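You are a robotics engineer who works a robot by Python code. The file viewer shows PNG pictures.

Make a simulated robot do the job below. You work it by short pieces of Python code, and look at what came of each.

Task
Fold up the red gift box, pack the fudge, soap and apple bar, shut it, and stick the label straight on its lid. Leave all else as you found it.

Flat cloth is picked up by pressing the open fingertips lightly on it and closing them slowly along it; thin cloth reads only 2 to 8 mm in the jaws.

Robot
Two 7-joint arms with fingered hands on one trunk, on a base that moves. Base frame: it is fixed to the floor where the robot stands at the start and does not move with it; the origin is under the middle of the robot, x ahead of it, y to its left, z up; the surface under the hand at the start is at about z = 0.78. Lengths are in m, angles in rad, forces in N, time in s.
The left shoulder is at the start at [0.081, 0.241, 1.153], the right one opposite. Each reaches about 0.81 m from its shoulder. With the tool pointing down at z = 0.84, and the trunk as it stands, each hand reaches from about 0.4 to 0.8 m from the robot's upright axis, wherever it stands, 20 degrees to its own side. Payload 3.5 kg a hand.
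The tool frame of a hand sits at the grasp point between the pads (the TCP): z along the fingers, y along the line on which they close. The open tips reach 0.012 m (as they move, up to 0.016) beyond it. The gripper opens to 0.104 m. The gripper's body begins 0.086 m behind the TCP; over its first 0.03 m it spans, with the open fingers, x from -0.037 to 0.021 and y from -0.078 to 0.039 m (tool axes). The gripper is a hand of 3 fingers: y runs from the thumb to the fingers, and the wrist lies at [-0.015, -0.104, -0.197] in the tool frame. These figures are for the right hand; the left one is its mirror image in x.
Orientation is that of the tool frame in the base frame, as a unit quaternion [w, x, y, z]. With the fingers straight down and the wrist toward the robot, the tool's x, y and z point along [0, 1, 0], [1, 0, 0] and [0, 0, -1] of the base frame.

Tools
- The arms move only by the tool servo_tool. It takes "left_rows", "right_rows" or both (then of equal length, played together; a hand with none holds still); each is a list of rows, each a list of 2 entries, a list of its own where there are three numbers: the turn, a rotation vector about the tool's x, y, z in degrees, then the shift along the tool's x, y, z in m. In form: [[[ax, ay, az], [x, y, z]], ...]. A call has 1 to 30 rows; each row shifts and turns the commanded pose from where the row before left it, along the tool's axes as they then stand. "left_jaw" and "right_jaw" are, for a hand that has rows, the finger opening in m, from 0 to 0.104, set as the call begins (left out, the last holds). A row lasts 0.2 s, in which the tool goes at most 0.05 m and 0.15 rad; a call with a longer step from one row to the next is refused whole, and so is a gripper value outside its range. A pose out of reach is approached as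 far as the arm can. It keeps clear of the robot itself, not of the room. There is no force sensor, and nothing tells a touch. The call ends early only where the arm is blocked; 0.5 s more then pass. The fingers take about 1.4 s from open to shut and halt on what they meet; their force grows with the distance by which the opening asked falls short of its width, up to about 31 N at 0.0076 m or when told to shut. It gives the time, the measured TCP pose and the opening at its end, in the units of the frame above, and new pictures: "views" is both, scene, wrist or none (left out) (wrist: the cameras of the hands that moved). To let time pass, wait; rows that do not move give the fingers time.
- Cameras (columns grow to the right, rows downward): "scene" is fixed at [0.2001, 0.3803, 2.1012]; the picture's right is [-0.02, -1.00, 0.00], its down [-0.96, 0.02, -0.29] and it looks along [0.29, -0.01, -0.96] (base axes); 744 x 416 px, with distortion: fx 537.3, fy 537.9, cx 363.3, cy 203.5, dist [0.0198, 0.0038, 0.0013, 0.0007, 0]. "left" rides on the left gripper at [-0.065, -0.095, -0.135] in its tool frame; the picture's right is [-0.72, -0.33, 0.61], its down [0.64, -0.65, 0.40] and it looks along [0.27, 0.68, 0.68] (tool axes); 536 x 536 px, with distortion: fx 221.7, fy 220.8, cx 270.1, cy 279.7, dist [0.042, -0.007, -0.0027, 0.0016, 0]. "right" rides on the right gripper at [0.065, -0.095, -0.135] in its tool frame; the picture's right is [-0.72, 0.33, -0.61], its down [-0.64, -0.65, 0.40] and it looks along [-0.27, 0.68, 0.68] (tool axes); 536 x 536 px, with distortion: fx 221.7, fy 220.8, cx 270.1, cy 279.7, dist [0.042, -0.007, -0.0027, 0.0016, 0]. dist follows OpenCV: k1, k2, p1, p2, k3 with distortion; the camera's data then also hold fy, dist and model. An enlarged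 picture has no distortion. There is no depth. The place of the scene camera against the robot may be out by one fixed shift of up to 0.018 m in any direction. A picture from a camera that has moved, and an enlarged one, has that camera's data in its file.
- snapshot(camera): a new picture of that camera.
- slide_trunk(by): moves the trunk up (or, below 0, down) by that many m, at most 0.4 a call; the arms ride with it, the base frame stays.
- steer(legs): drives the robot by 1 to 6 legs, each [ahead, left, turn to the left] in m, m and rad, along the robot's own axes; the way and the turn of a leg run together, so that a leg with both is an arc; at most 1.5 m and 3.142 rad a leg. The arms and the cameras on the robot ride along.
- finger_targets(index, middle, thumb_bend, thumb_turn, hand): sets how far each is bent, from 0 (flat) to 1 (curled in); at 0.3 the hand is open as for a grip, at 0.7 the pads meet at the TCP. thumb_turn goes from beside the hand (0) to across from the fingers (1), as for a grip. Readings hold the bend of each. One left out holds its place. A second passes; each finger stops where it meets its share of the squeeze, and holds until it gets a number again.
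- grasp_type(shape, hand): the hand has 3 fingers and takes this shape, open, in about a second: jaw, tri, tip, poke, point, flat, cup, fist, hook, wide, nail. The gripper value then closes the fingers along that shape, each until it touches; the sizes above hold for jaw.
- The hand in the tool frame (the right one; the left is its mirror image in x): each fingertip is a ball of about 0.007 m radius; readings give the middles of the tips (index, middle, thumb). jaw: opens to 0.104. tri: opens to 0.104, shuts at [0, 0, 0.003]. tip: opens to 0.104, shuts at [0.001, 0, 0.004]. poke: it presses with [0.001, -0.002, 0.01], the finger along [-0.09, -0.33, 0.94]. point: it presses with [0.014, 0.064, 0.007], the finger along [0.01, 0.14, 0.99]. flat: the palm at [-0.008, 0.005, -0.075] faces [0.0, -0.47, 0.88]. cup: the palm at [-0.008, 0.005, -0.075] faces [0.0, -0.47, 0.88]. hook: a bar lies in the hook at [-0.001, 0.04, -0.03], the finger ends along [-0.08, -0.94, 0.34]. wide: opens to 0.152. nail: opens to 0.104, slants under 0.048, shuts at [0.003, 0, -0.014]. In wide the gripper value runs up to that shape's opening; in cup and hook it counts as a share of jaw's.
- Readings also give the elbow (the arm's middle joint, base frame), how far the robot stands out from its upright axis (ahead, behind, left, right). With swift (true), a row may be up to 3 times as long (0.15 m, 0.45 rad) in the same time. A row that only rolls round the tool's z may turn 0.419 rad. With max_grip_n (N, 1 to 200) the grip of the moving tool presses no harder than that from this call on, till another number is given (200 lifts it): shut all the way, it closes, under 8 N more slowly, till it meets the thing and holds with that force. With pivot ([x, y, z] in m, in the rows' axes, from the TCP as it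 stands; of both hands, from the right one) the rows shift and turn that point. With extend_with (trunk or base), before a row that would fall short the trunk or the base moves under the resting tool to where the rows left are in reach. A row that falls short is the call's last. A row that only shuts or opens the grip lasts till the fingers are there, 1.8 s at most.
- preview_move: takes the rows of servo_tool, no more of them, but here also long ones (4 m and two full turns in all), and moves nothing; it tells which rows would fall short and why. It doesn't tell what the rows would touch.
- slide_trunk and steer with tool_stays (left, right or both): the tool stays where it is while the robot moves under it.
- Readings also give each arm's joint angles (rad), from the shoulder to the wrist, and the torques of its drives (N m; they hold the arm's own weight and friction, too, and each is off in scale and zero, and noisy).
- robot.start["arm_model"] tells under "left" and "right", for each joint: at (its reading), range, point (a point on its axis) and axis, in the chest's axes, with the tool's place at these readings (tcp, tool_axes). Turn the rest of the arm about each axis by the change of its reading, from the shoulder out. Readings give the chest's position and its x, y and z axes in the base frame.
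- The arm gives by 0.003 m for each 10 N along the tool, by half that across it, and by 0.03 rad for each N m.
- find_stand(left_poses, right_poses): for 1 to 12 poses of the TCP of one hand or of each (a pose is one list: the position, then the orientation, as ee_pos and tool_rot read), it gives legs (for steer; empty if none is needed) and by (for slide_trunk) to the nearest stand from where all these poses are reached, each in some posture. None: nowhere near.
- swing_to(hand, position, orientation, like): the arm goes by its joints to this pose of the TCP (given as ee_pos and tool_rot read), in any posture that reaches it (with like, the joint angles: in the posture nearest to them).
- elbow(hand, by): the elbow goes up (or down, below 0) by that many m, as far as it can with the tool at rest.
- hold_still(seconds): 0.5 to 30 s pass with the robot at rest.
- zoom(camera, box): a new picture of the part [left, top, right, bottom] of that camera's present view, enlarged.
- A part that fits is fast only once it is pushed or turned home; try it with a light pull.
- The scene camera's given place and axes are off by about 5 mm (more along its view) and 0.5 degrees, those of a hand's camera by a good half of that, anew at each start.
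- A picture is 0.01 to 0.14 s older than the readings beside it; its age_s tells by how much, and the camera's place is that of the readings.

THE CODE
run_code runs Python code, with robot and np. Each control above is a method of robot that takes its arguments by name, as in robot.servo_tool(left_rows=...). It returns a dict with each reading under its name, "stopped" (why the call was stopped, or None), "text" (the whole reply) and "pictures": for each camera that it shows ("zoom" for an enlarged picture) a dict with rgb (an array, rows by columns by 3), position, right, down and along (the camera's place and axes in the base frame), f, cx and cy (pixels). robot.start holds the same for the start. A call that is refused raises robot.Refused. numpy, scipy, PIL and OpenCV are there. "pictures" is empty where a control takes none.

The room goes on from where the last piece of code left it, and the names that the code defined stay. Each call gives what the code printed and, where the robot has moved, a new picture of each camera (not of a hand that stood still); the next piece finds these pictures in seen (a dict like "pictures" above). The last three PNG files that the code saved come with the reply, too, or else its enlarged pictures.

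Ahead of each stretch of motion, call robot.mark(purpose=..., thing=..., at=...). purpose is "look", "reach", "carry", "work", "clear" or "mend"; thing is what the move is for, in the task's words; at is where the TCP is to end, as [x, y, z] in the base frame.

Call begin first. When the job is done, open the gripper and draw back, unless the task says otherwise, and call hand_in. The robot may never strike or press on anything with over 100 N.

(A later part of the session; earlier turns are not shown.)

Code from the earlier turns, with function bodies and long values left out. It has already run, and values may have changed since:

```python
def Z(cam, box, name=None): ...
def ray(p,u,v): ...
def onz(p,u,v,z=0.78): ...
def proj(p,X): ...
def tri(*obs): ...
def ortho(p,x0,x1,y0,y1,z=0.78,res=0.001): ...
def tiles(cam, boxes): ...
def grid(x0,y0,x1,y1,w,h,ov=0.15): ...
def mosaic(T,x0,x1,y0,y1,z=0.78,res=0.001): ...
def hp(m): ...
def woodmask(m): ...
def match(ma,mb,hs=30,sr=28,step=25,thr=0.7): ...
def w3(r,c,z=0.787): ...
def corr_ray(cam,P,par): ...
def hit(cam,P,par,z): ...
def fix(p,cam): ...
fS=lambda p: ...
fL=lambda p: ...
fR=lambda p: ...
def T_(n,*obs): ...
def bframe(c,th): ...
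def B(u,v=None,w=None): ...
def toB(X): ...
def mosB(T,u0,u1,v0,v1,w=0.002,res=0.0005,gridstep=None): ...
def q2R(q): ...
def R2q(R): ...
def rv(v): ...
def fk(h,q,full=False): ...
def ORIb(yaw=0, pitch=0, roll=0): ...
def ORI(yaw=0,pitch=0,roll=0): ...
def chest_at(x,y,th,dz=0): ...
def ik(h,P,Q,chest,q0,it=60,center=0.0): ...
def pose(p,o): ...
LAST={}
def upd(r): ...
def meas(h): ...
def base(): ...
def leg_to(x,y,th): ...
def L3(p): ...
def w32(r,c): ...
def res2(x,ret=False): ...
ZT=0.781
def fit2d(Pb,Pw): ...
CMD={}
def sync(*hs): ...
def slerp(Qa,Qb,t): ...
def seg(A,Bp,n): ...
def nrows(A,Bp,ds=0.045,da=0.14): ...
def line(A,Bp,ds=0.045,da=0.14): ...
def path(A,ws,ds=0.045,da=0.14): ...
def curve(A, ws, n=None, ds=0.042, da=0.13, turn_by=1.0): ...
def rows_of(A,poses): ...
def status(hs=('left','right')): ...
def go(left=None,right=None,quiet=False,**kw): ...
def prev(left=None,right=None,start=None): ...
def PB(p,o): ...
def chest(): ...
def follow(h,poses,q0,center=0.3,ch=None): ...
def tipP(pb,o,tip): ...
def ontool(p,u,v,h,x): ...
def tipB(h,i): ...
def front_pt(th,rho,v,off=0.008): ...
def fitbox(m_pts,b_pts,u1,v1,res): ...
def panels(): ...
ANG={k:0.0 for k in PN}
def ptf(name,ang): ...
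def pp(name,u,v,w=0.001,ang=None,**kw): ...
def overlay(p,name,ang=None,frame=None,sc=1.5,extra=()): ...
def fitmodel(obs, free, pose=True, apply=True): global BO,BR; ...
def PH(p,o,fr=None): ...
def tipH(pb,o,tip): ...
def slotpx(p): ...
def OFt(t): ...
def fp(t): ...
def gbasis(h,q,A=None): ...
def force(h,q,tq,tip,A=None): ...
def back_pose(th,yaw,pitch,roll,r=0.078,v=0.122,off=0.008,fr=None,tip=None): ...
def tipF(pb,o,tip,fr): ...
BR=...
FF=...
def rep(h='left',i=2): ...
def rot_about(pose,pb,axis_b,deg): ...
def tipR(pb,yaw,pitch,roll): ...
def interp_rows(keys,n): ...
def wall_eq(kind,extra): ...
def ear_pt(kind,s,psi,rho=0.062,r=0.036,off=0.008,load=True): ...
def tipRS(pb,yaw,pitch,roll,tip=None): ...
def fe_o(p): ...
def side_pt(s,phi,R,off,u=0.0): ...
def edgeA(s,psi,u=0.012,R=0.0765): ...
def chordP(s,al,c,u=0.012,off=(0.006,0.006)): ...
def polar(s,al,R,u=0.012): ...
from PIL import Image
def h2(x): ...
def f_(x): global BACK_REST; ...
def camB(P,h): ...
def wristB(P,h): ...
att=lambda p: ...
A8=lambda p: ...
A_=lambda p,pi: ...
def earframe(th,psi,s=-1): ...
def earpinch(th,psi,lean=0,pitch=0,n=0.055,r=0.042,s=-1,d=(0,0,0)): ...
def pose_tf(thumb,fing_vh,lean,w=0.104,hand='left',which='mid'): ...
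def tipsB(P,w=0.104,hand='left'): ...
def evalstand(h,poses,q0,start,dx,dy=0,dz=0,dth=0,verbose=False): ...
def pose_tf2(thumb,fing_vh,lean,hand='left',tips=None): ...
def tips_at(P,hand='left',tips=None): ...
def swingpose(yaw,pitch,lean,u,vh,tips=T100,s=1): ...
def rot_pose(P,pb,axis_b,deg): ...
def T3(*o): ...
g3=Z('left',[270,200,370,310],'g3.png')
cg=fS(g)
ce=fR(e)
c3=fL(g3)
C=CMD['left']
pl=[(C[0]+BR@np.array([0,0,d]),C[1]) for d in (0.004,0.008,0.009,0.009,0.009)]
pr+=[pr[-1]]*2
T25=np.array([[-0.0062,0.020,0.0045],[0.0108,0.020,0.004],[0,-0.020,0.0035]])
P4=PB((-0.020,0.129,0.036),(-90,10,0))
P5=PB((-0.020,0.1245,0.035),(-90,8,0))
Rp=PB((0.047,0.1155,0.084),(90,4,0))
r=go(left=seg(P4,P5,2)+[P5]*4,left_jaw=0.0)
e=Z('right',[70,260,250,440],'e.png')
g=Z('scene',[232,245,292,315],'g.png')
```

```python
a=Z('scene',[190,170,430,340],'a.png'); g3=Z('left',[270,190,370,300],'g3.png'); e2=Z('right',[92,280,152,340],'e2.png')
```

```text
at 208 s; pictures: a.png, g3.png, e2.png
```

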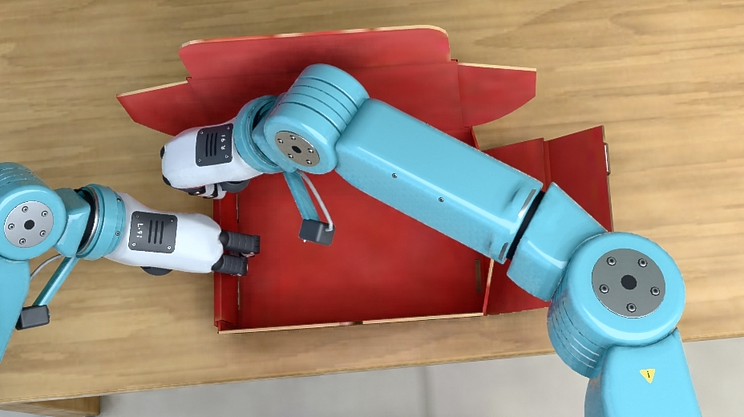

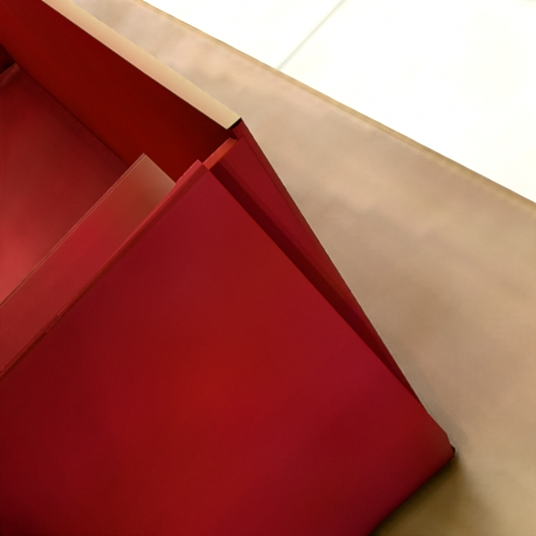

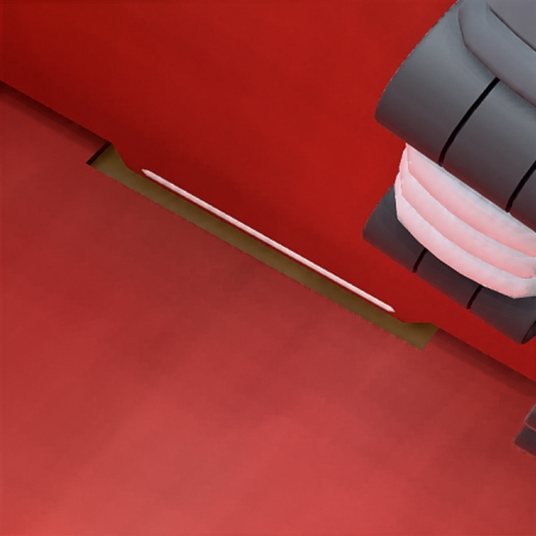

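```python
ca=fS(a); c3=fL(g3); ce2=fR(e2); cg=fS(g); ce=fR(e)
ANG.update(sideL=90,stripL=55,inL=125)
obs=[(ca,478,278,'base',-0.0433,-0.1195,0.002),(c3,454,452,'base',-0.0825,0.1265,0.0),
(ca,483,314,'front',-0.1595,-0.123,0.001),(cg,284,361,'front',-0.1595,0.123,0.001),(c3,237,121,'front',-0.1595,0.123,0.001),
(ca,473,126,'back',0.159,-0.123,0.001),(ca,117,96,'dustL',0.288,0.1837,0.001),(ca,536,69,'dustR',0.288,-0.1837,0.001),
(cg,292,331,'inL',-0.079,0.2103,0.0),(c3,145,153,'stripL',-0.079,0.2103,0.0),(cg,275,342,'sideL',-0.0825,0.2043,0.0),(c3,200,161,'sideL',-0.0825,0.2043,0.0),(ca,603,126,'inR',0.0757,-0.2868,0.001),(ca,544,138,'sideR',0.0825,-0.2043,0.001)]
fitmodel(obs,['front','back','stripL','lid','sideR','inR'],pose=True)
print('apex',T3((c3,145,153),(cg,292,331)),'side top',T3((c3,200,161),(cg,275,342)))
print('slot',np.round(toB(onz(ce2,87,165,ZT+0.002)),4),np.round(toB(onz(ce2,424,349,ZT+0.002)),4))
print([np.round(tipB('right',i),4) for i in range(3)],[np.round(tipB('left',i),4) for i in range(3)],np.round(toB(CMD['right'][0]),4))
```

```text
shift [ 0.0093 -0.0063] turn 4.69 {'front': 84.5, 'back': 83.8, 'stripL': 63.5, 'lid': 0.6, 'sideR': 30.6, 'inR': 5.0} res mm [2.1 1.8 0.6 0.4 0.6 1.2 1.4 1.5 0.8 1.2 0.8 0.5 0.2 0.7]
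BO [0.4222 0.5168 0.781 ] heading 2.29
apex [-0.0789  0.119   0.0827] side top [-0.0827  0.1261  0.0798]
slot [-0.0561  0.1168  0.002 ] [-0.0219  0.1172  0.002 ]
[array([0.0417, 0.1214, 0.0892]), array([0.0594, 0.1204, 0.0895]), array([0.0502, 0.115 , 0.0894])] [array([-0.0238,  0.1152,  0.0421]), array([-0.009 ,  0.1143,  0.0415]), array([-0.0202,  0.1331,  0.0422])] [0.0475 0.1183 0.084 ]
at 208 s; pictures: none, as the robot has not moved
```

```python
robot.mark(purpose='work',thing='red gift box, left tabs',at=list(CMD['left'][0]))
r=go(left=[CMD['left']],max_grip_n=12,left_jaw=0.0,quiet=True)
Q=CMD['right'][1]
pr=[(B(np.array([0.0475,v,h])),Q) for v,h in ((0.1165,0.079),(0.1145,0.074),(0.1125,0.069),(0.111,0.064),(0.111,0.064))]
robot.mark(purpose='work',thing='red gift box, left ridge',at=list(pr[-1][0]))
r=go(right=pr)
print([np.round(tipB('right',i),4) for i in range(3)],FF('right'),FF('left'))
print([np.round(tipB('left',i),4) for i in range(3)],LAST['left_bend'],r['stopped'],r['text'][-150:])
e=Z('right',[70,260,250,440],'e.png'); g3=Z('left',[270,190,370,300],'g3.png'); e2=Z('right',[92,280,152,340],'e2.png')
```

```text
right B [0.0479 0.1184 0.0925] err [0.0004 0.0074 0.0285] rot 2.0 grip 0.0 jaw q [1.419, 0.054, -1.351, 1.086, 1.593, -0.942, -0.602] tq [-4.77, 4.77, -10.63, -4.07, -3.49, -3.81, -0.77]
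[array([0.0417, 0.1199, 0.0903]), array([0.0587, 0.119 , 0.0899]), array([0.0498, 0.1115, 0.0886])] [  2.6  -1.3 -44.9] [-2.  -3.2 -2.8]
[array([-0.028 ,  0.1141,  0.0412]), array([-0.0093,  0.1139,  0.042 ]), array([-0.0201,  0.1334,  0.0421])] [0.6, 0.61, 0.75, 1.0] None .24, 0.449, 0.3]
chest position: [-0.0087, 0.4918, 1.1549]
chest axes: [[0.9836, 0.0641, -0.1688], [-0.065, 0.9979, 0.0003], [0.1684, 0.0107, 0.9857]]
at 211 s; pictures: scene, e.png, g3.png, e2.png
```

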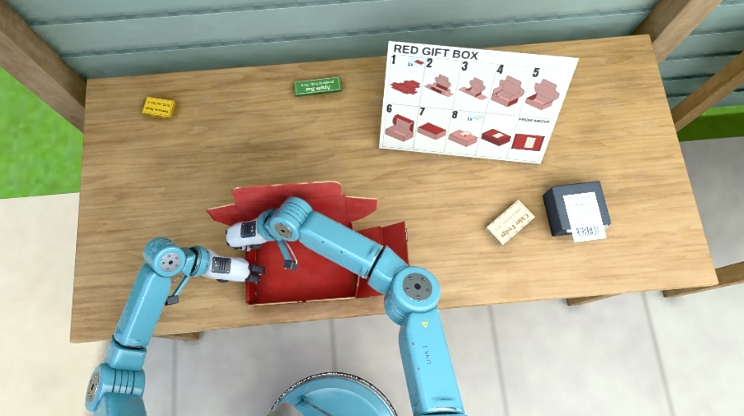

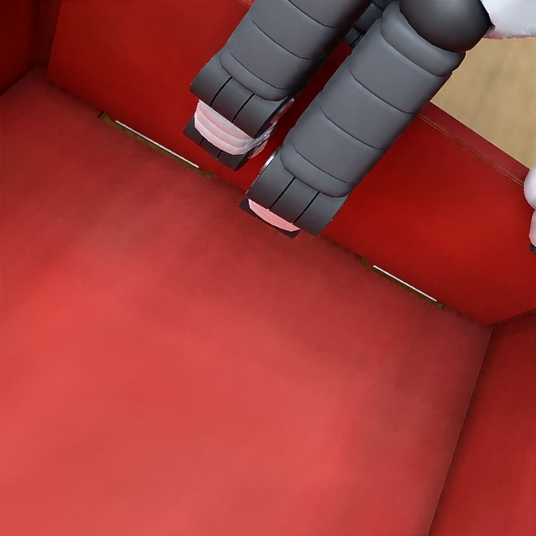

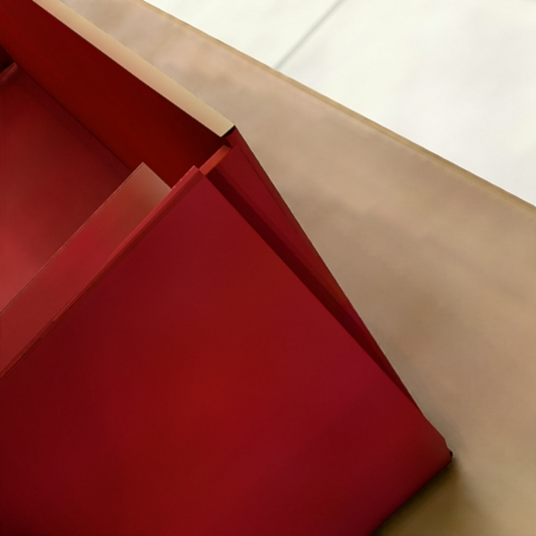

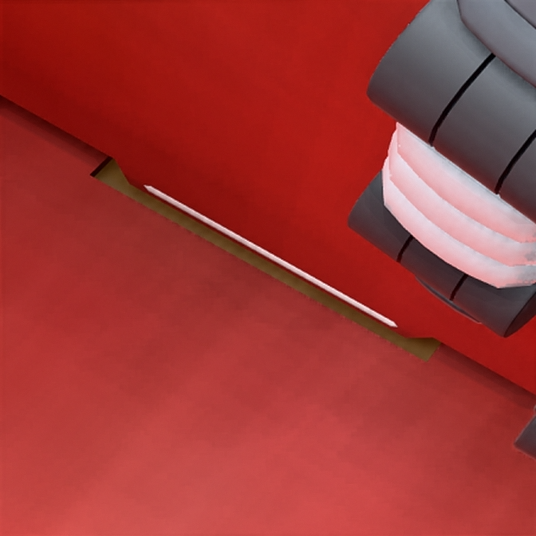

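```python
g=Z('scene',[250,278,286,306],'g.png')
im=Image.fromarray(g['rgb']); print(im.size)
im.resize((1488,832),Image.LANCZOS).save('g.png')
e4=Z('right',[95,288,131,324],'e4.png')
Image.fromarray(e4['rgb']).resize((1072,1072),Image.LANCZOS).save('e4.png')
```

```text
(744, 417)
at 211 s; pictures: g.png, e4.png
```

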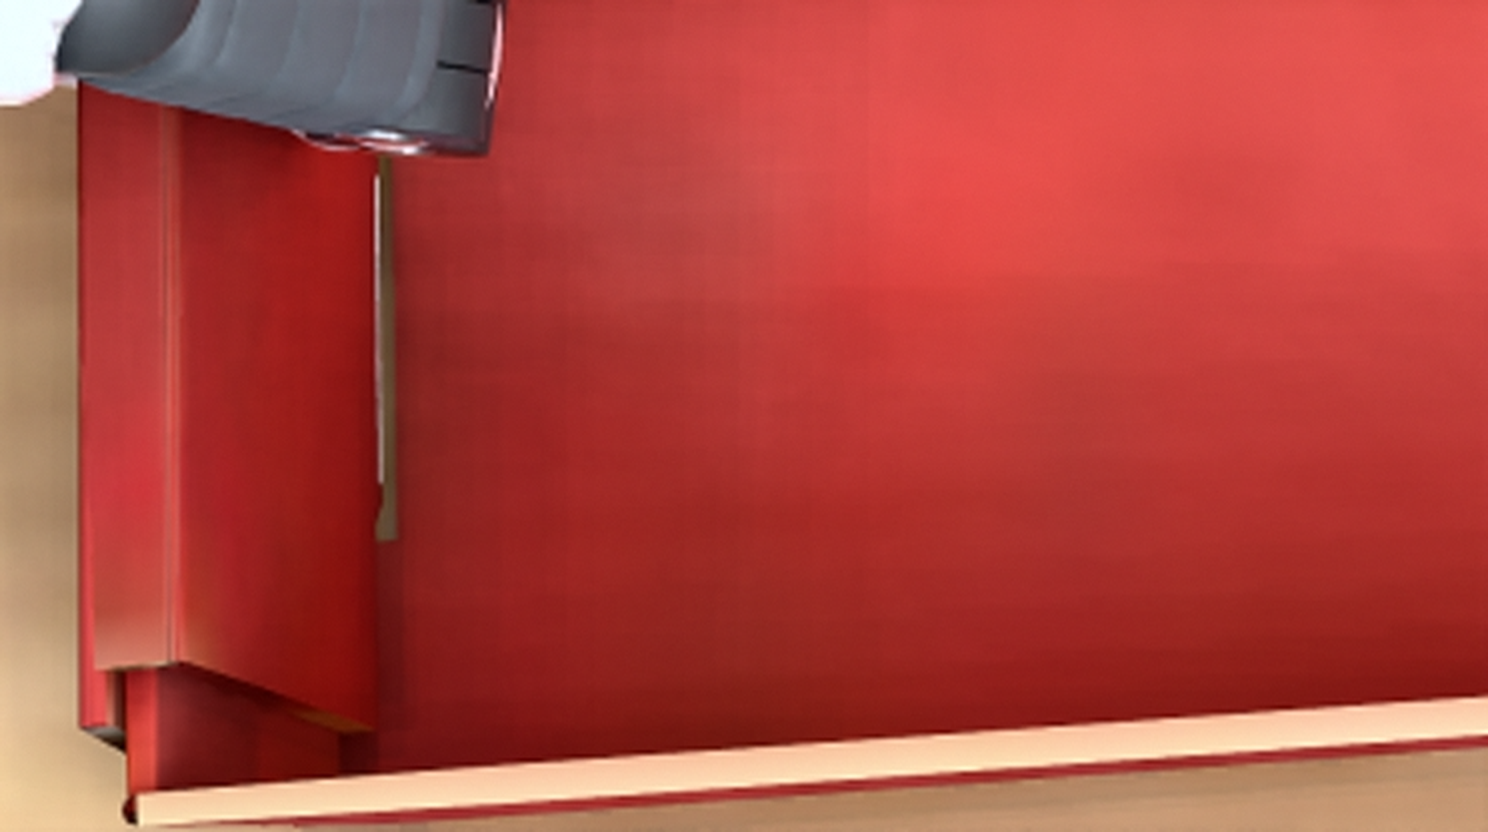

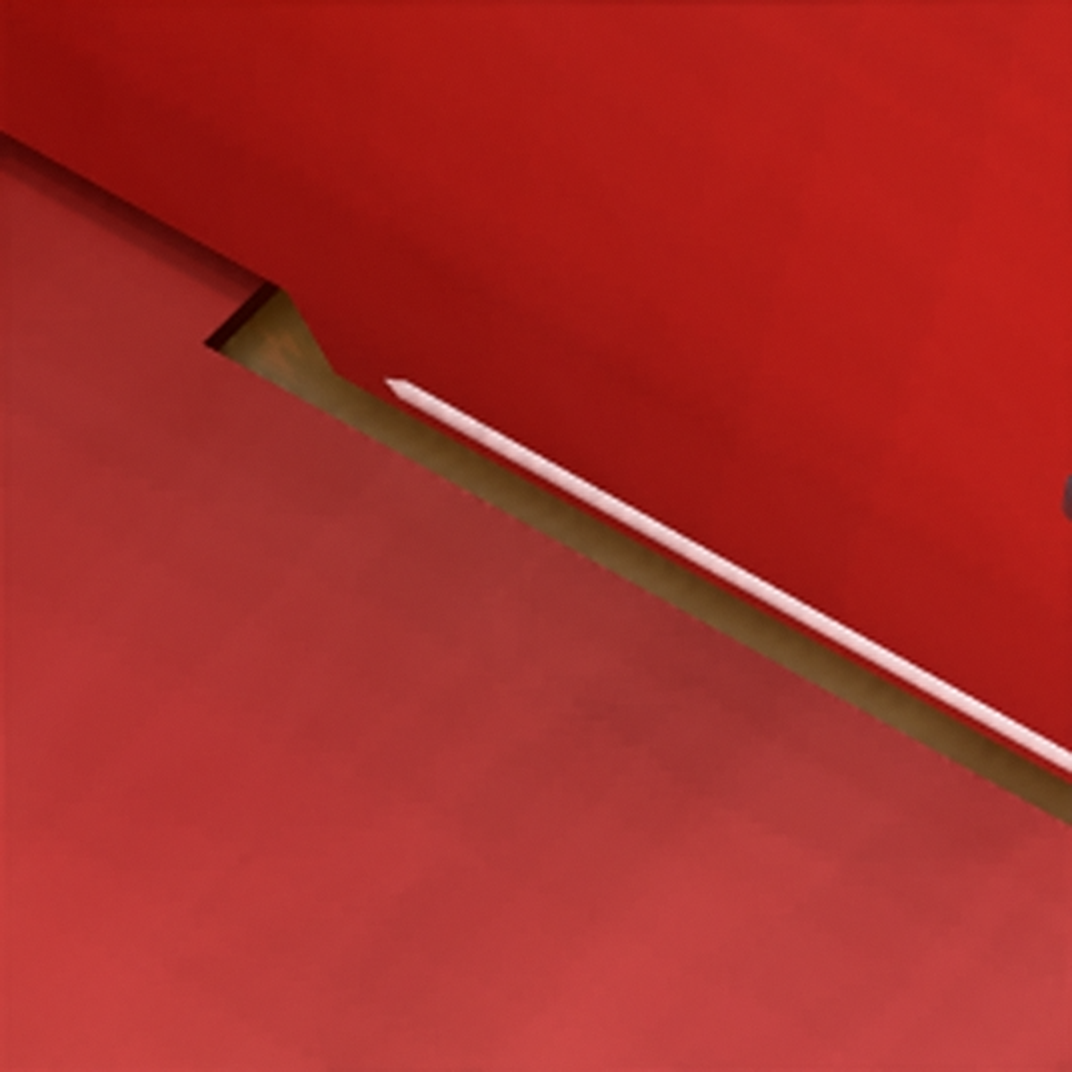

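```python
cg=fS(g); c4=fR(e4)
def vv(c,x,y):
    p=toB(onz(c,h2(x),h2(y),ZT+0.002)); q=toB(onz(c,h2(x),h2(y),ZT+0.003)); return p,(p[1]-q[1])/0.001
s0,ks=vv(cg,397.5,500); s1,_=vv(cg,384,490); s2,_=vv(cg,375,545)
r0,kr=vv(c4,300,396); r1,_=vv(c4,340,376); r2,_=vv(c4,280,285)
print(np.round([s0,s1,s2,r0,r1,r2],4),ks,kr)
for nm,sa,ra in (('tab',s1,r1),('flat',s2,r2)):
    b=sa[1]-s0[1]; a_=ra[1]-r0[1]; dh=(a_-b)/(kr-ks); print(nm,'dh mm',round(dh*1e3,2),'dv mm',round((b-ks*dh)*1e3,2))
for x,y in ((80,660),(97,668),(168,663),(180,661),(128,700),(158,700)): print(x,np.round(toB(onz(cg,h2(x),h2(y),ZT+0.081)),4))
```

```text
[[-0.0571  0.1167  0.002 ]
 [-0.0562  0.1178  0.002 ]
 [-0.0606  0.1186  0.002 ]
 [-0.0547  0.1171  0.002 ]
 [-0.0543  0.1182  0.002 ]
 [-0.0572  0.1196  0.002 ]] 0.18860447309210215 0.46346437903314885
tab dh mm -0.06 dv mm 1.1
flat dh mm 2.39 dv mm 1.41
80 [-0.0783  0.1261  0.081 ]
97 [-0.079   0.1248  0.081 ]
168 [-0.079   0.1194  0.081 ]
180 [-0.0789  0.1185  0.081 ]
128 [-0.0815  0.1224  0.081 ]
158 [-0.0817  0.1202  0.081 ]
at 211 s; pictures: none, as the robot has not moved
```

```python
robot.mark(purpose='work',thing='red gift box, left tabs',at=list(CMD['left'][0]))
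r=go(left=[CMD['left']],max_grip_n=4,left_jaw=0.0,quiet=True)
print([np.round(tipB('right',i),4) for i in range(3)],FF('right'),FF('left'))
Q=CMD['right'][1]
pr=[(B(np.array([0.0475,v,h])),Q) for v,h in ((0.1105,0.060),(0.110,0.056),(0.110,0.056))]
robot.mark(purpose='work',thing='red gift box, left ridge',at=list(pr[-1][0]))
r=go(right=pr)
print([np.round(tipB('right',i),4) for i in range(3)],FF('right'),FF('left'))
print([np.round(tipB('left',i),4) for i in range(3)],LAST['left_bend'],r['stopped'])
e=Z('right',[70,260,250,440],'e.png'); g3=Z('left',[270,190,370,300],'g3.png'); e2=Z('right',[92,280,152,340],'e2.png')
```

```text
[array([0.0404, 0.1204, 0.0873]), array([0.0571, 0.1203, 0.088 ]), array([0.0492, 0.1172, 0.0882])] [  2.   -3.8 -42.5] [ 0.3  0.4 -1.9]
STOPPED stopped in row 3 (right hand): the arm was blocked; the commanded pose is now the measured one
left B [-0.0163  0.1339  0.0373] err [0.0022 0.0011 0.0023] rot 0.6 grip 0.0138 jaw q [0.777, 0.506, -0.55, 1.576, 1.435, -1.51, -1.103] tq [10.93, 1.6, 3.82, 3.02, 0.71, 0.35, 0.03]
right B [0.0486 0.1203 0.0923] err [0.0011 0.0103 0.0363] rot 2.5 grip 0.0 jaw q [1.414, 0.052, -1.335, 1.091, 1.58, -0.941, -0.595] tq [12.14, -2.05, 3.42, 2.18, 0.24, 0.04, 0.02]
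t: 213.4
left_ee_pos: [0.4005, 0.6499, 0.8183]
left_tool_rot: [0.067, 0.997, -0.023, 0.002]
left_grip_width: 0.0138
left_shape: jaw
left_bend: [0.59, 0.6, 0.74, 1.0]
left_fingertips: [[-0.0063, 0.0206, 0.0046], [0.0122, 0.0196, 0.0027], [-0.0024, -0.0011, 0.001]]
left_joint angles: [0.777, 0.506, -0.55, 1.576, 1.435, -1.51, -1.103]
left_joint torques: [10.93, 1.6, 3.82, 3.02, 0.71, 0.35, 0.03]
left_elbow: [0.1635, 0.879, 0.9421]
right_ee_pos: [0.4659, 0.639, 0.8733]
right_tool_rot: [0.001, 0.022, 0.998, 0.057]
right_grip_width: 0.0
right_shape: jaw
right_bend: [0.71, 0.72, 0.7, 1.0]
right_fing
[array([0.0425, 0.1222, 0.0896]), array([0.0594, 0.1209, 0.0897]), array([0.0519, 0.1176, 0.09  ])] [-0.7  2.  -5.8] [ 0.3 -1.4 -0.7]
[array([-0.0244,  0.1134,  0.0354]), array([-0.0059,  0.1131,  0.0373]), array([-0.0186,  0.135 ,  0.0361])] [0.59, 0.6, 0.74, 1.0] stopped in row 3 (right hand): the arm was blocked; the commanded pose is now the measured one
at 214 s; pictures: scene, left, e.png, g3.png, e2.png
```

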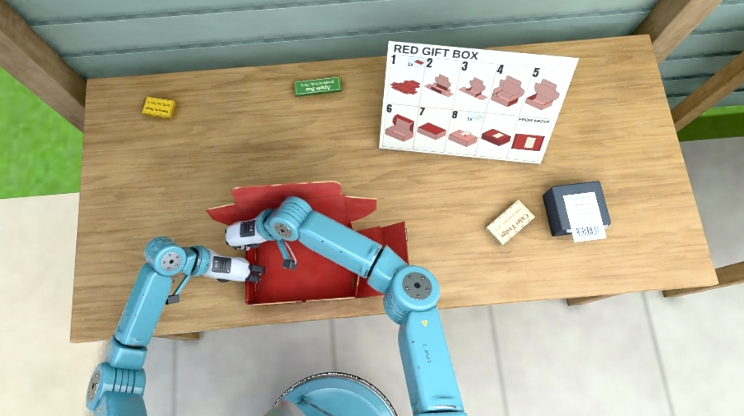

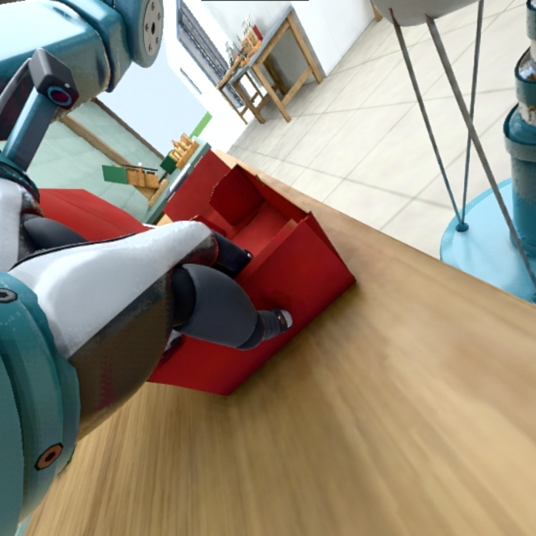

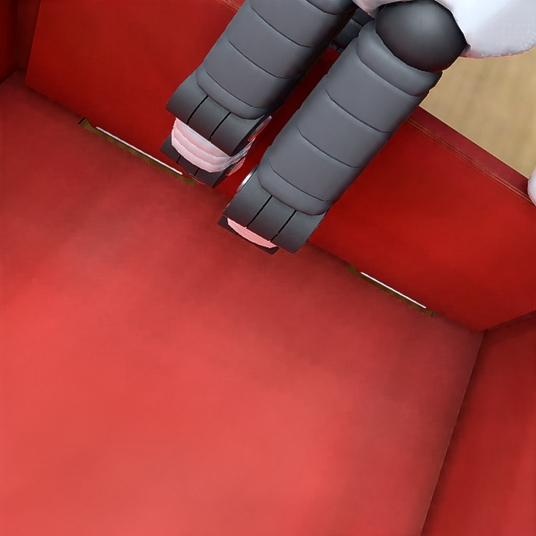

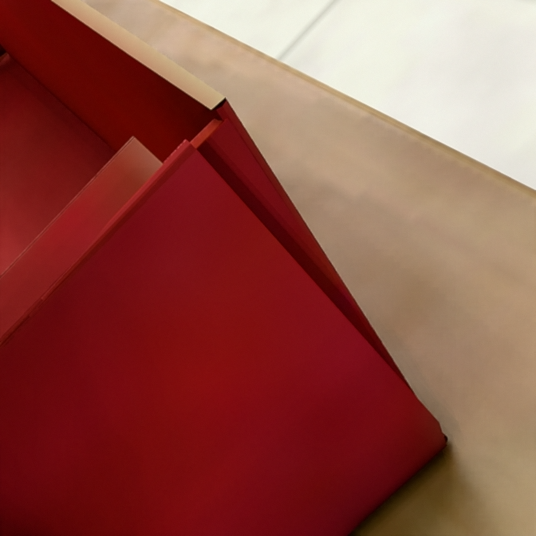

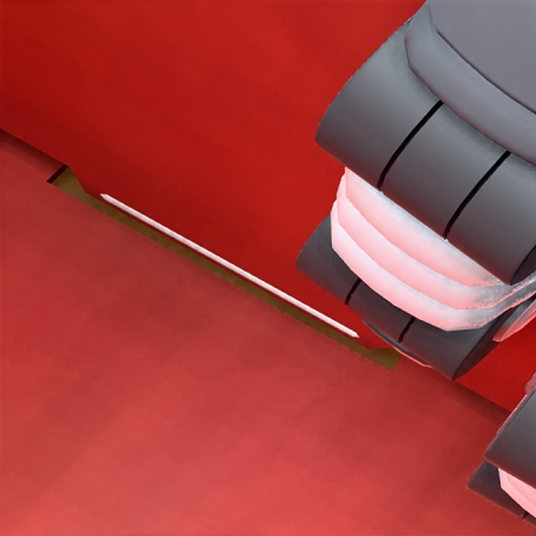

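```python
status()
g=Z('scene',[250,278,286,306],'g.png'); Image.fromarray(g['rgb']).resize((1488,832),Image.LANCZOS).save('g.png')
e4=Z('right',[91,288,127,324],'e4.png'); Image.fromarray(e4['rgb']).resize((1072,1072),Image.LANCZOS).save('e4.png')
e5=Z('right',[183,340,223,380],'e5.png'); Image.fromarray(e5['rgb']).resize((1072,1072),Image.LANCZOS).save('e5.png')
```

```text
left B [-0.0163  0.1339  0.0373] err [0.0022 0.0011 0.0023] rot 0.6 grip 0.0138 jaw q [0.777, 0.506, -0.55, 1.576, 1.435, -1.51, -1.103] tq [10.93, 1.6, 3.82, 3.02, 0.71, 0.35, 0.03]
right B [0.0486 0.1203 0.0923] err [0. 0. 0.] rot 0.0 grip 0.0 jaw q [1.414, 0.052, -1.335, 1.091, 1.58, -0.941, -0.595] tq [12.14, -2.05, 3.42, 2.18, 0.24, 0.04, 0.02]
at 215 s; pictures: g.png, e4.png, e5.png
```

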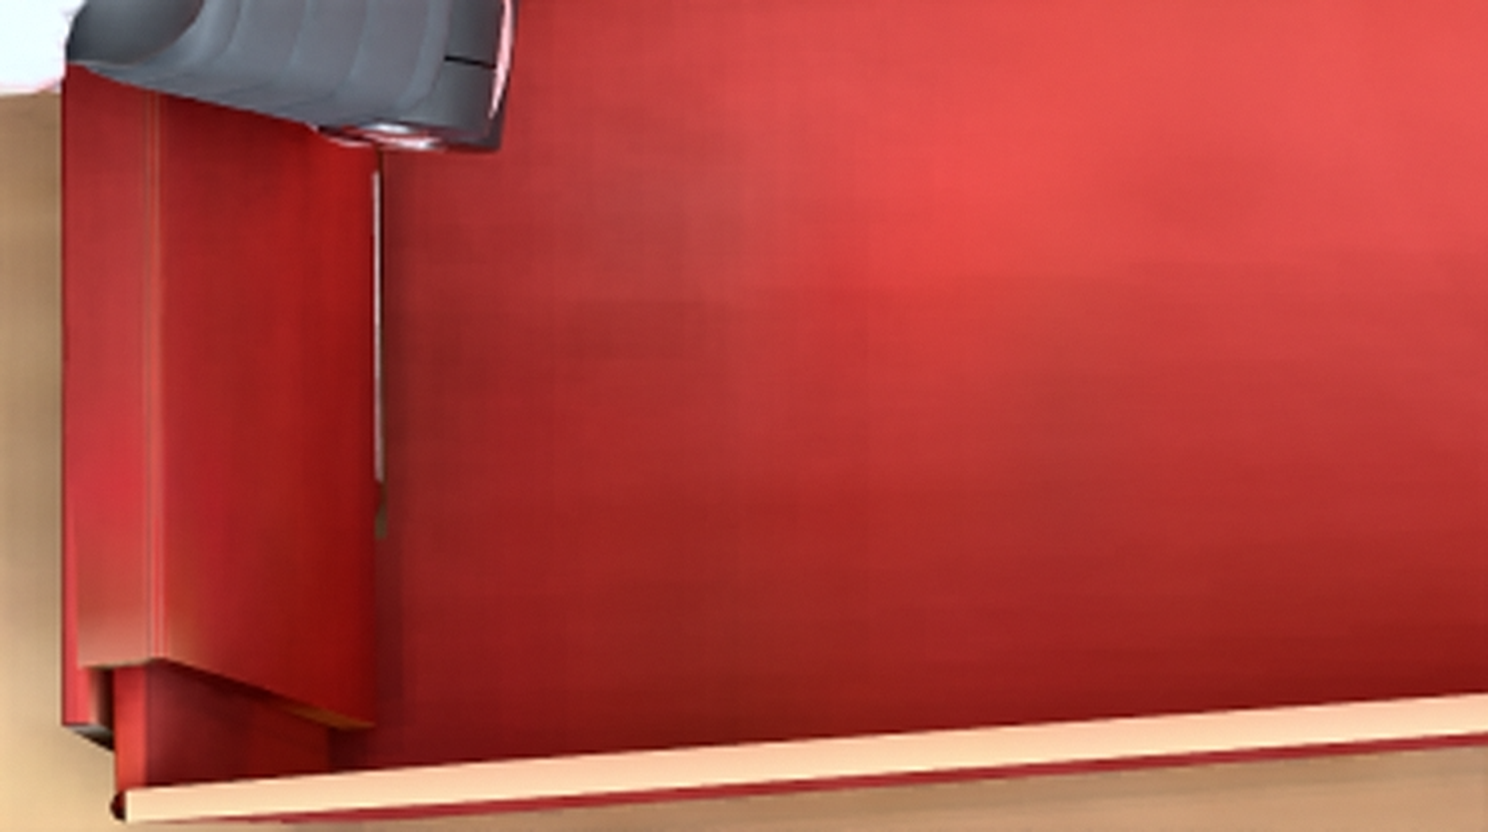

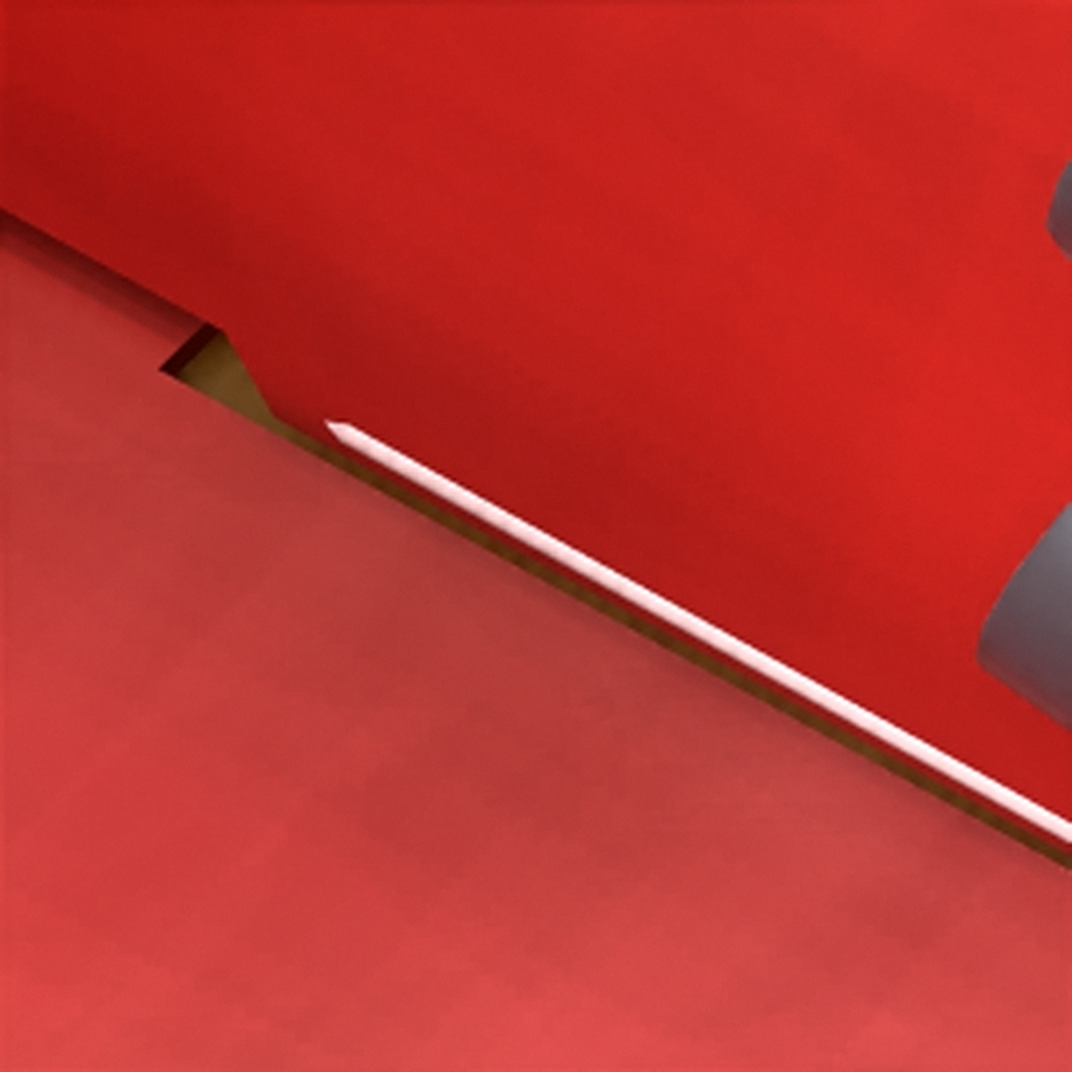

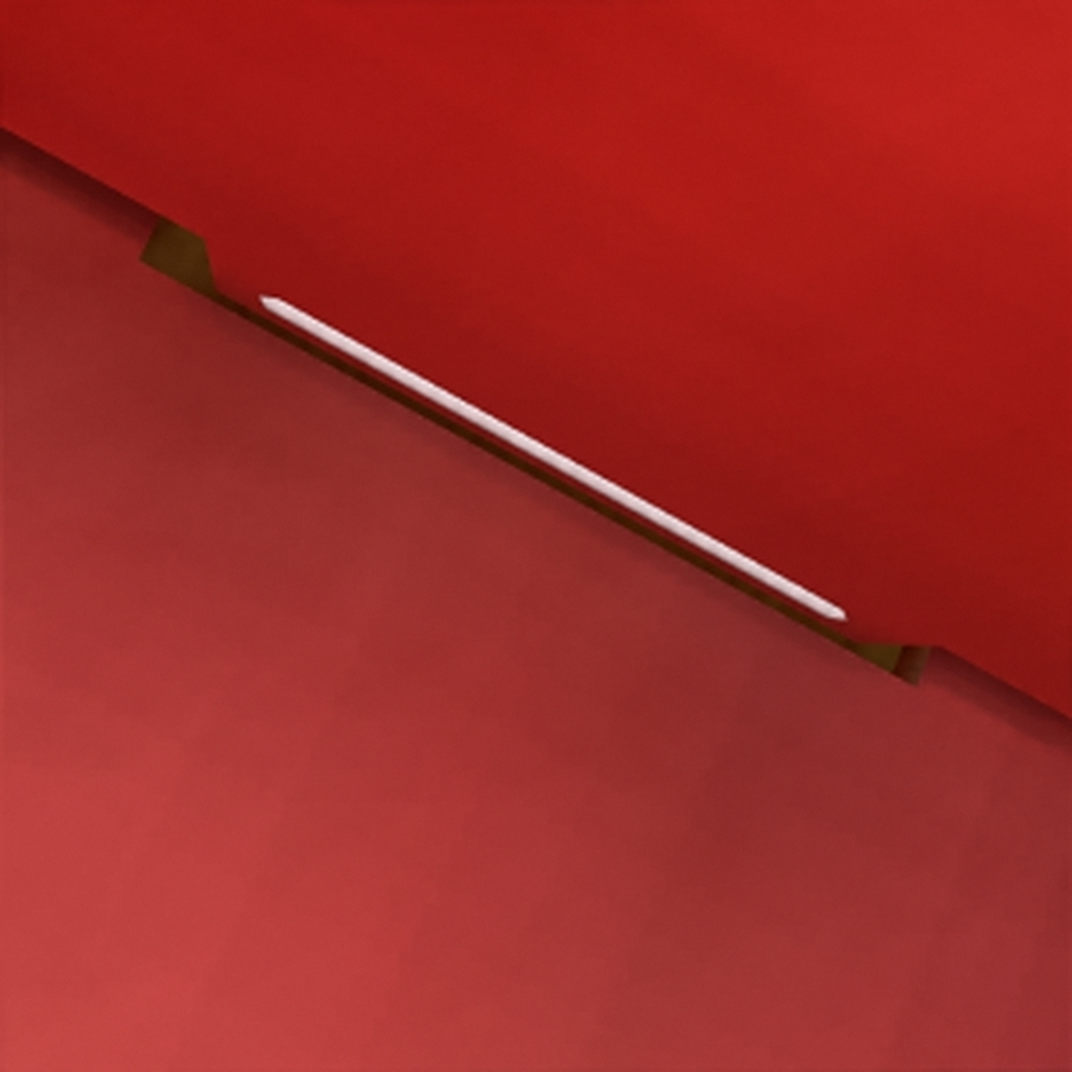

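```python
CMD['left']=CMD['left']
C=CMD['left']; P6=rot_pose(C,(-0.018,0.124,0.035),(1,0,0),4); P6=(P6[0]+BR@np.array([0.004,0,-0.011]),P6[1])
robot.mark(purpose='work',thing='red gift box, left inner wall',at=list(P6[0]))
r=go(left=seg(C,P6,2),quiet=True); print([np.round(tipB('left',i),4) for i in range(3)],FF('left'))
r=go(left=[P6],max_grip_n=200,left_jaw=0.0)
print([np.round(tipB('left',i),4) for i in range(3)],FF('left'),LAST['left_bend'])
e2=Z('right',[80,280,140,340],'e2.png')
Rf=PB((-0.034,-0.132,0.108),(90,0,0))
pr=curve(CMD['right'],[PB((0.047,0.112,0.112),(90,4,0)),PB((0.02,0.0,0.122),(90,2,0)),PB((-0.028,-0.115,0.114),(90,0,0)),Rf])
print(len(pr),robot.preview_move(right_rows=rows_of(CMD['right'],pr))['text'][:200])
robot.mark(purpose='reach',thing='red gift box, front right ear',at=list(Rf[0]))
r=go(right=pr,right_jaw=0.036)
a=Z('scene',[190,170,430,340],'a.png')
```

```text
[array([-0.0208,  0.1142,  0.0237]), array([-0.0023,  0.1137,  0.0255]), array([-0.0151,  0.1356,  0.0259])] [-0.2 -2.  -2.2]
left B [-0.013   0.1351  0.0267] err [0.0015 0.0024 0.0021] rot 0.3 grip 0.0126 jaw q [0.803, 0.49, -0.593, 1.552, 1.374, -1.517, -1.084] tq [10.38, 0.72, 3.4, 3.45, 0.74, 0.42, 0.03]
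[array([-0.0212,  0.1151,  0.0242]), array([-0.0034,  0.1145,  0.025 ]), array([-0.0158,  0.1335,  0.0262])] [ 0.1 -2.8 -1.9] [0.6, 0.62, 0.72, 1.0]
7 every row is in reach
right fingertips at the last pose, as now bent (base frame): [[0.388, 0.384, 0.884], [0.406, 0.386, 0.885], [0.397, 0.385, 0.886]]
right B [-0.0329 -0.1303  0.1063] err [ 0.0011  0.0017 -0.0017] rot 0.5 grip 0.0353 jaw q [1.353, 0.857, -1.288, 1.868, 1.71, -1.098, -0.67] tq [11.9, 1.66, 6.14, 2.11, 0.47, 0.29, 0.05]
at 219 s; pictures: scene, right, left, e2.png, a.png
```

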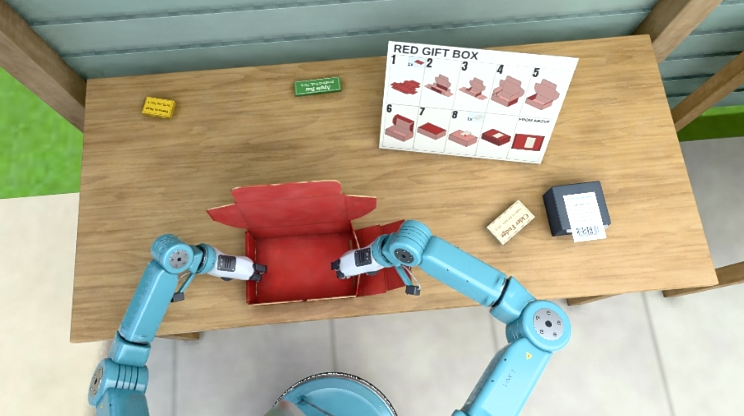

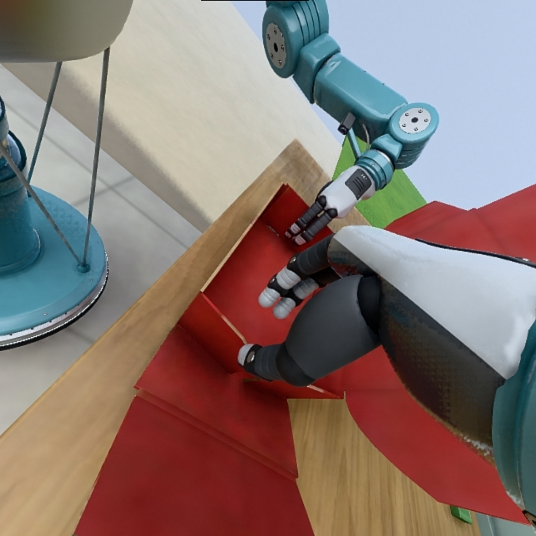

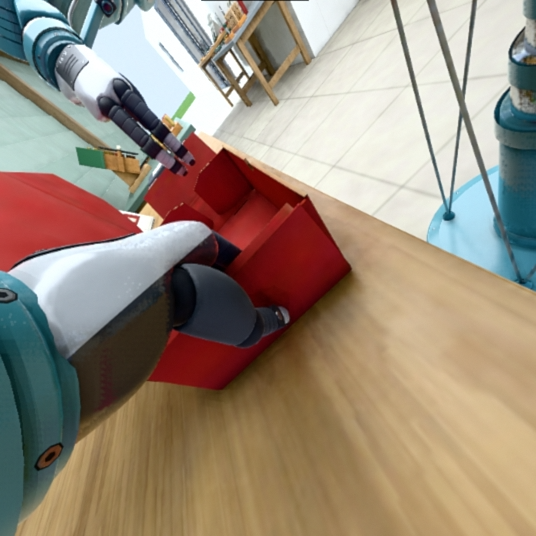

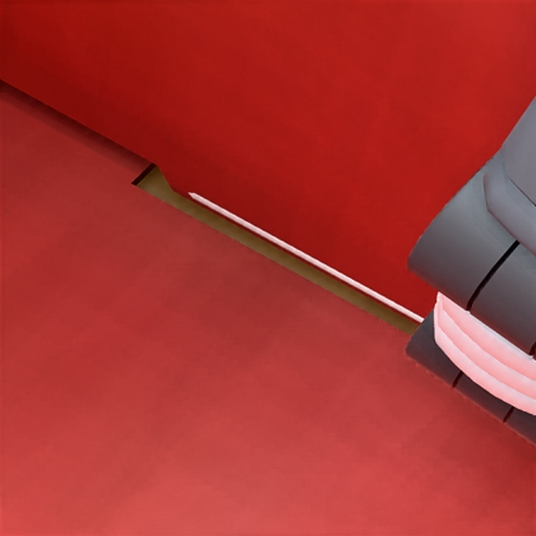

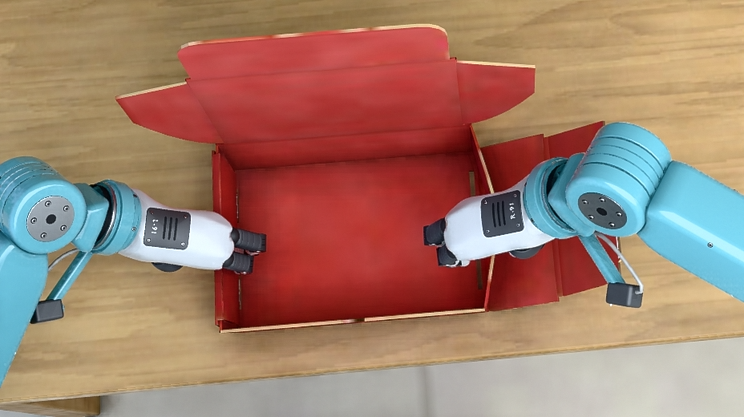

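```python
ca=fS(a); cL=fL(seen['left']); cR=fR(seen['right'])
obs=[(ca,472,183,'base',0.0433,-0.1195,0.002),(cL,351,269,'base',-0.0825,0.1265,0.0),(cL,220,390,'base',0.0825,0.1265,0.0),
(ca,485,310,'front',-0.1595,-0.123,0.001),(ca,221,332,'front',-0.1595,0.123,0.001),(cL,307,196,'front',-0.1595,0.123,0.001),(cR,202,291,'front',-0.1595,-0.123,0.001),
(ca,471,124,'back',0.159,-0.123,0.001),(ca,217,144,'back',0.159,0.123,0.001),(ca,117,97,'dustL',0.288,0.1837,0.001),(ca,535,66,'dustR',0.288,-0.1837,0.001),
(ca,604,121,'inR',0.0757,-0.2868,0.001),(ca,543,134,'sideR',0.0825,-0.2043,0.001),(ca,560,301,'sideR',-0.0825,-0.2043,0.001),(cR,135,387,'sideR',-0.0825,-0.2043,0.002),(cR,297,477,'sideR',0.0825,-0.2043,0.002),
(cL,195,191,'feR',-0.142,-0.2,0.001),(cL,199,174,'feR',-0.154,-0.176,0.001),(ca,491,186,'beR',0.1535,-0.176,0.001),(cL,183,203,'beR',0.1535,-0.176,0.001)]
ANG.update(feR=80,beR=80)
fitmodel(obs,['front','back','lid','sideR','inR','feR','beR'],pose=True)
overlay(ca,'o1.png'); overlay(cR,'o2.png',sc=2)
print(np.round(pp('feR',-0.0825-0.056,-0.123-0.055),4),np.round(pp('beR',0.0825+0.056,-0.123-0.055),4))
```

```text
shift [ 0.0045 -0.0005] turn 0.47 {'front': 83.6, 'back': 92.6, 'lid': -12.0, 'sideR': 30.6, 'inR': 3.1, 'feR': 83.0, 'beR': 75.5} res mm [ 2.2  2.   2.3  0.8  2.7  1.7  4.6  7.9  6.7  1.7  1.9  1.5  1.3  2.7  2.9  2.1  0.9  0.8  1.9 14. ]
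BO [0.4267 0.5165 0.781 ] heading 2.77
[-0.0345 -0.1297  0.0628] [ 0.0268 -0.1368  0.0545]
at 219 s; pictures: o1.png, o2.png
```

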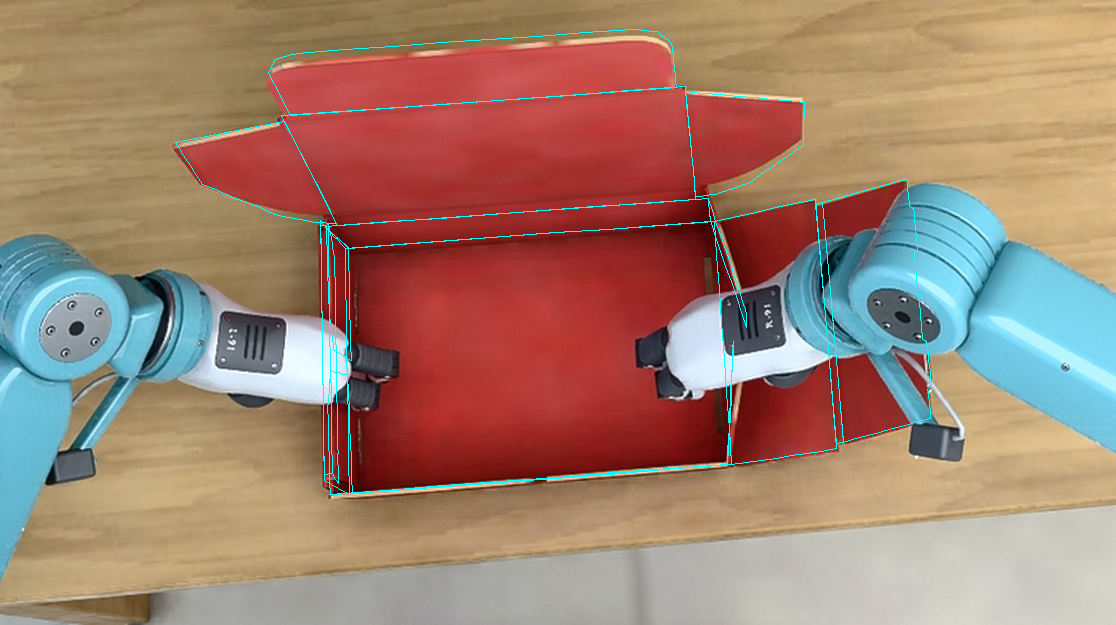

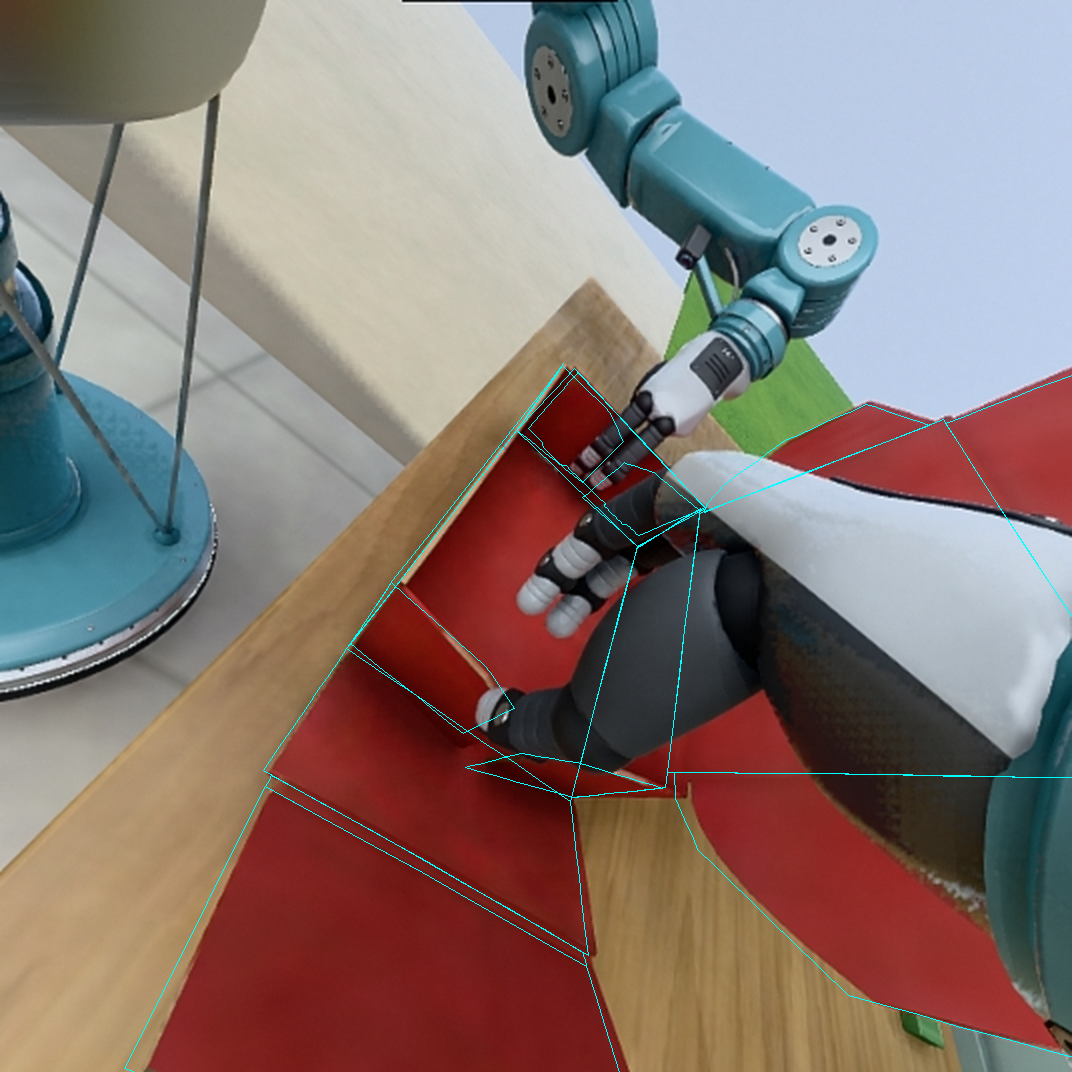

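```python
ANG.update(back=84,lid=0)
fitmodel(obs[:-1],['front','back','lid','sideR','inR','feR','beR'],pose=True)
pf=pp('feR',-0.0825-0.056,-0.123-0.055); pb=pp('beR',0.0825+0.056,-0.123-0.055); print(np.round(pf,4),np.round(pb,4))
F0=PB((pf[0],pf[1]+0.004,pf[2]+0.004),(90,0,0))
robot.mark(purpose='reach',thing='red gift box, front right ear',at=list(F0[0]))
r=go(right=seg(CMD['right'],F0,2),quiet=True)
r=go(right=[F0],right_jaw=0.0)
print([np.round(tipB('right',i),4) for i in range(3)],FF('right'),FF('left'))
```

```text
shift [-0.0001  0.0003] turn 0.18 {'front': 83.6, 'back': 89.5, 'lid': -7.0, 'sideR': 30.1, 'inR': 3.2, 'feR': 82.0, 'beR': 75.6} res mm [1.9 1.7 2.1 1.1 2.4 1.5 4.2 3.6 3.2 1.5 1.2 2.  1.6 2.9 2.4 2.1 1.1 0.6 6.3]
BO [0.4266 0.5167 0.781 ] heading 2.95
[-0.0346 -0.1307  0.0627] [ 0.0297 -0.1367  0.0575]
right B [-0.0344 -0.1263  0.0653] err [ 0.0002  0.0004 -0.0014] rot 0.4 grip 0.0 jaw q [1.279, 0.819, -1.311, 1.794, 1.669, -1.047, -0.74] tq [11.38, 1.79, 6.13, 2.45, 0.52, 0.31, -0.01]
[array([-0.0407, -0.1224,  0.0626]), array([-0.0239, -0.1242,  0.061 ]), array([-0.0348, -0.1347,  0.0637])] [-0.4  0.5  0.3] [ 0.6 -0.4 -2. ]
at 222 s; pictures: scene, right
```

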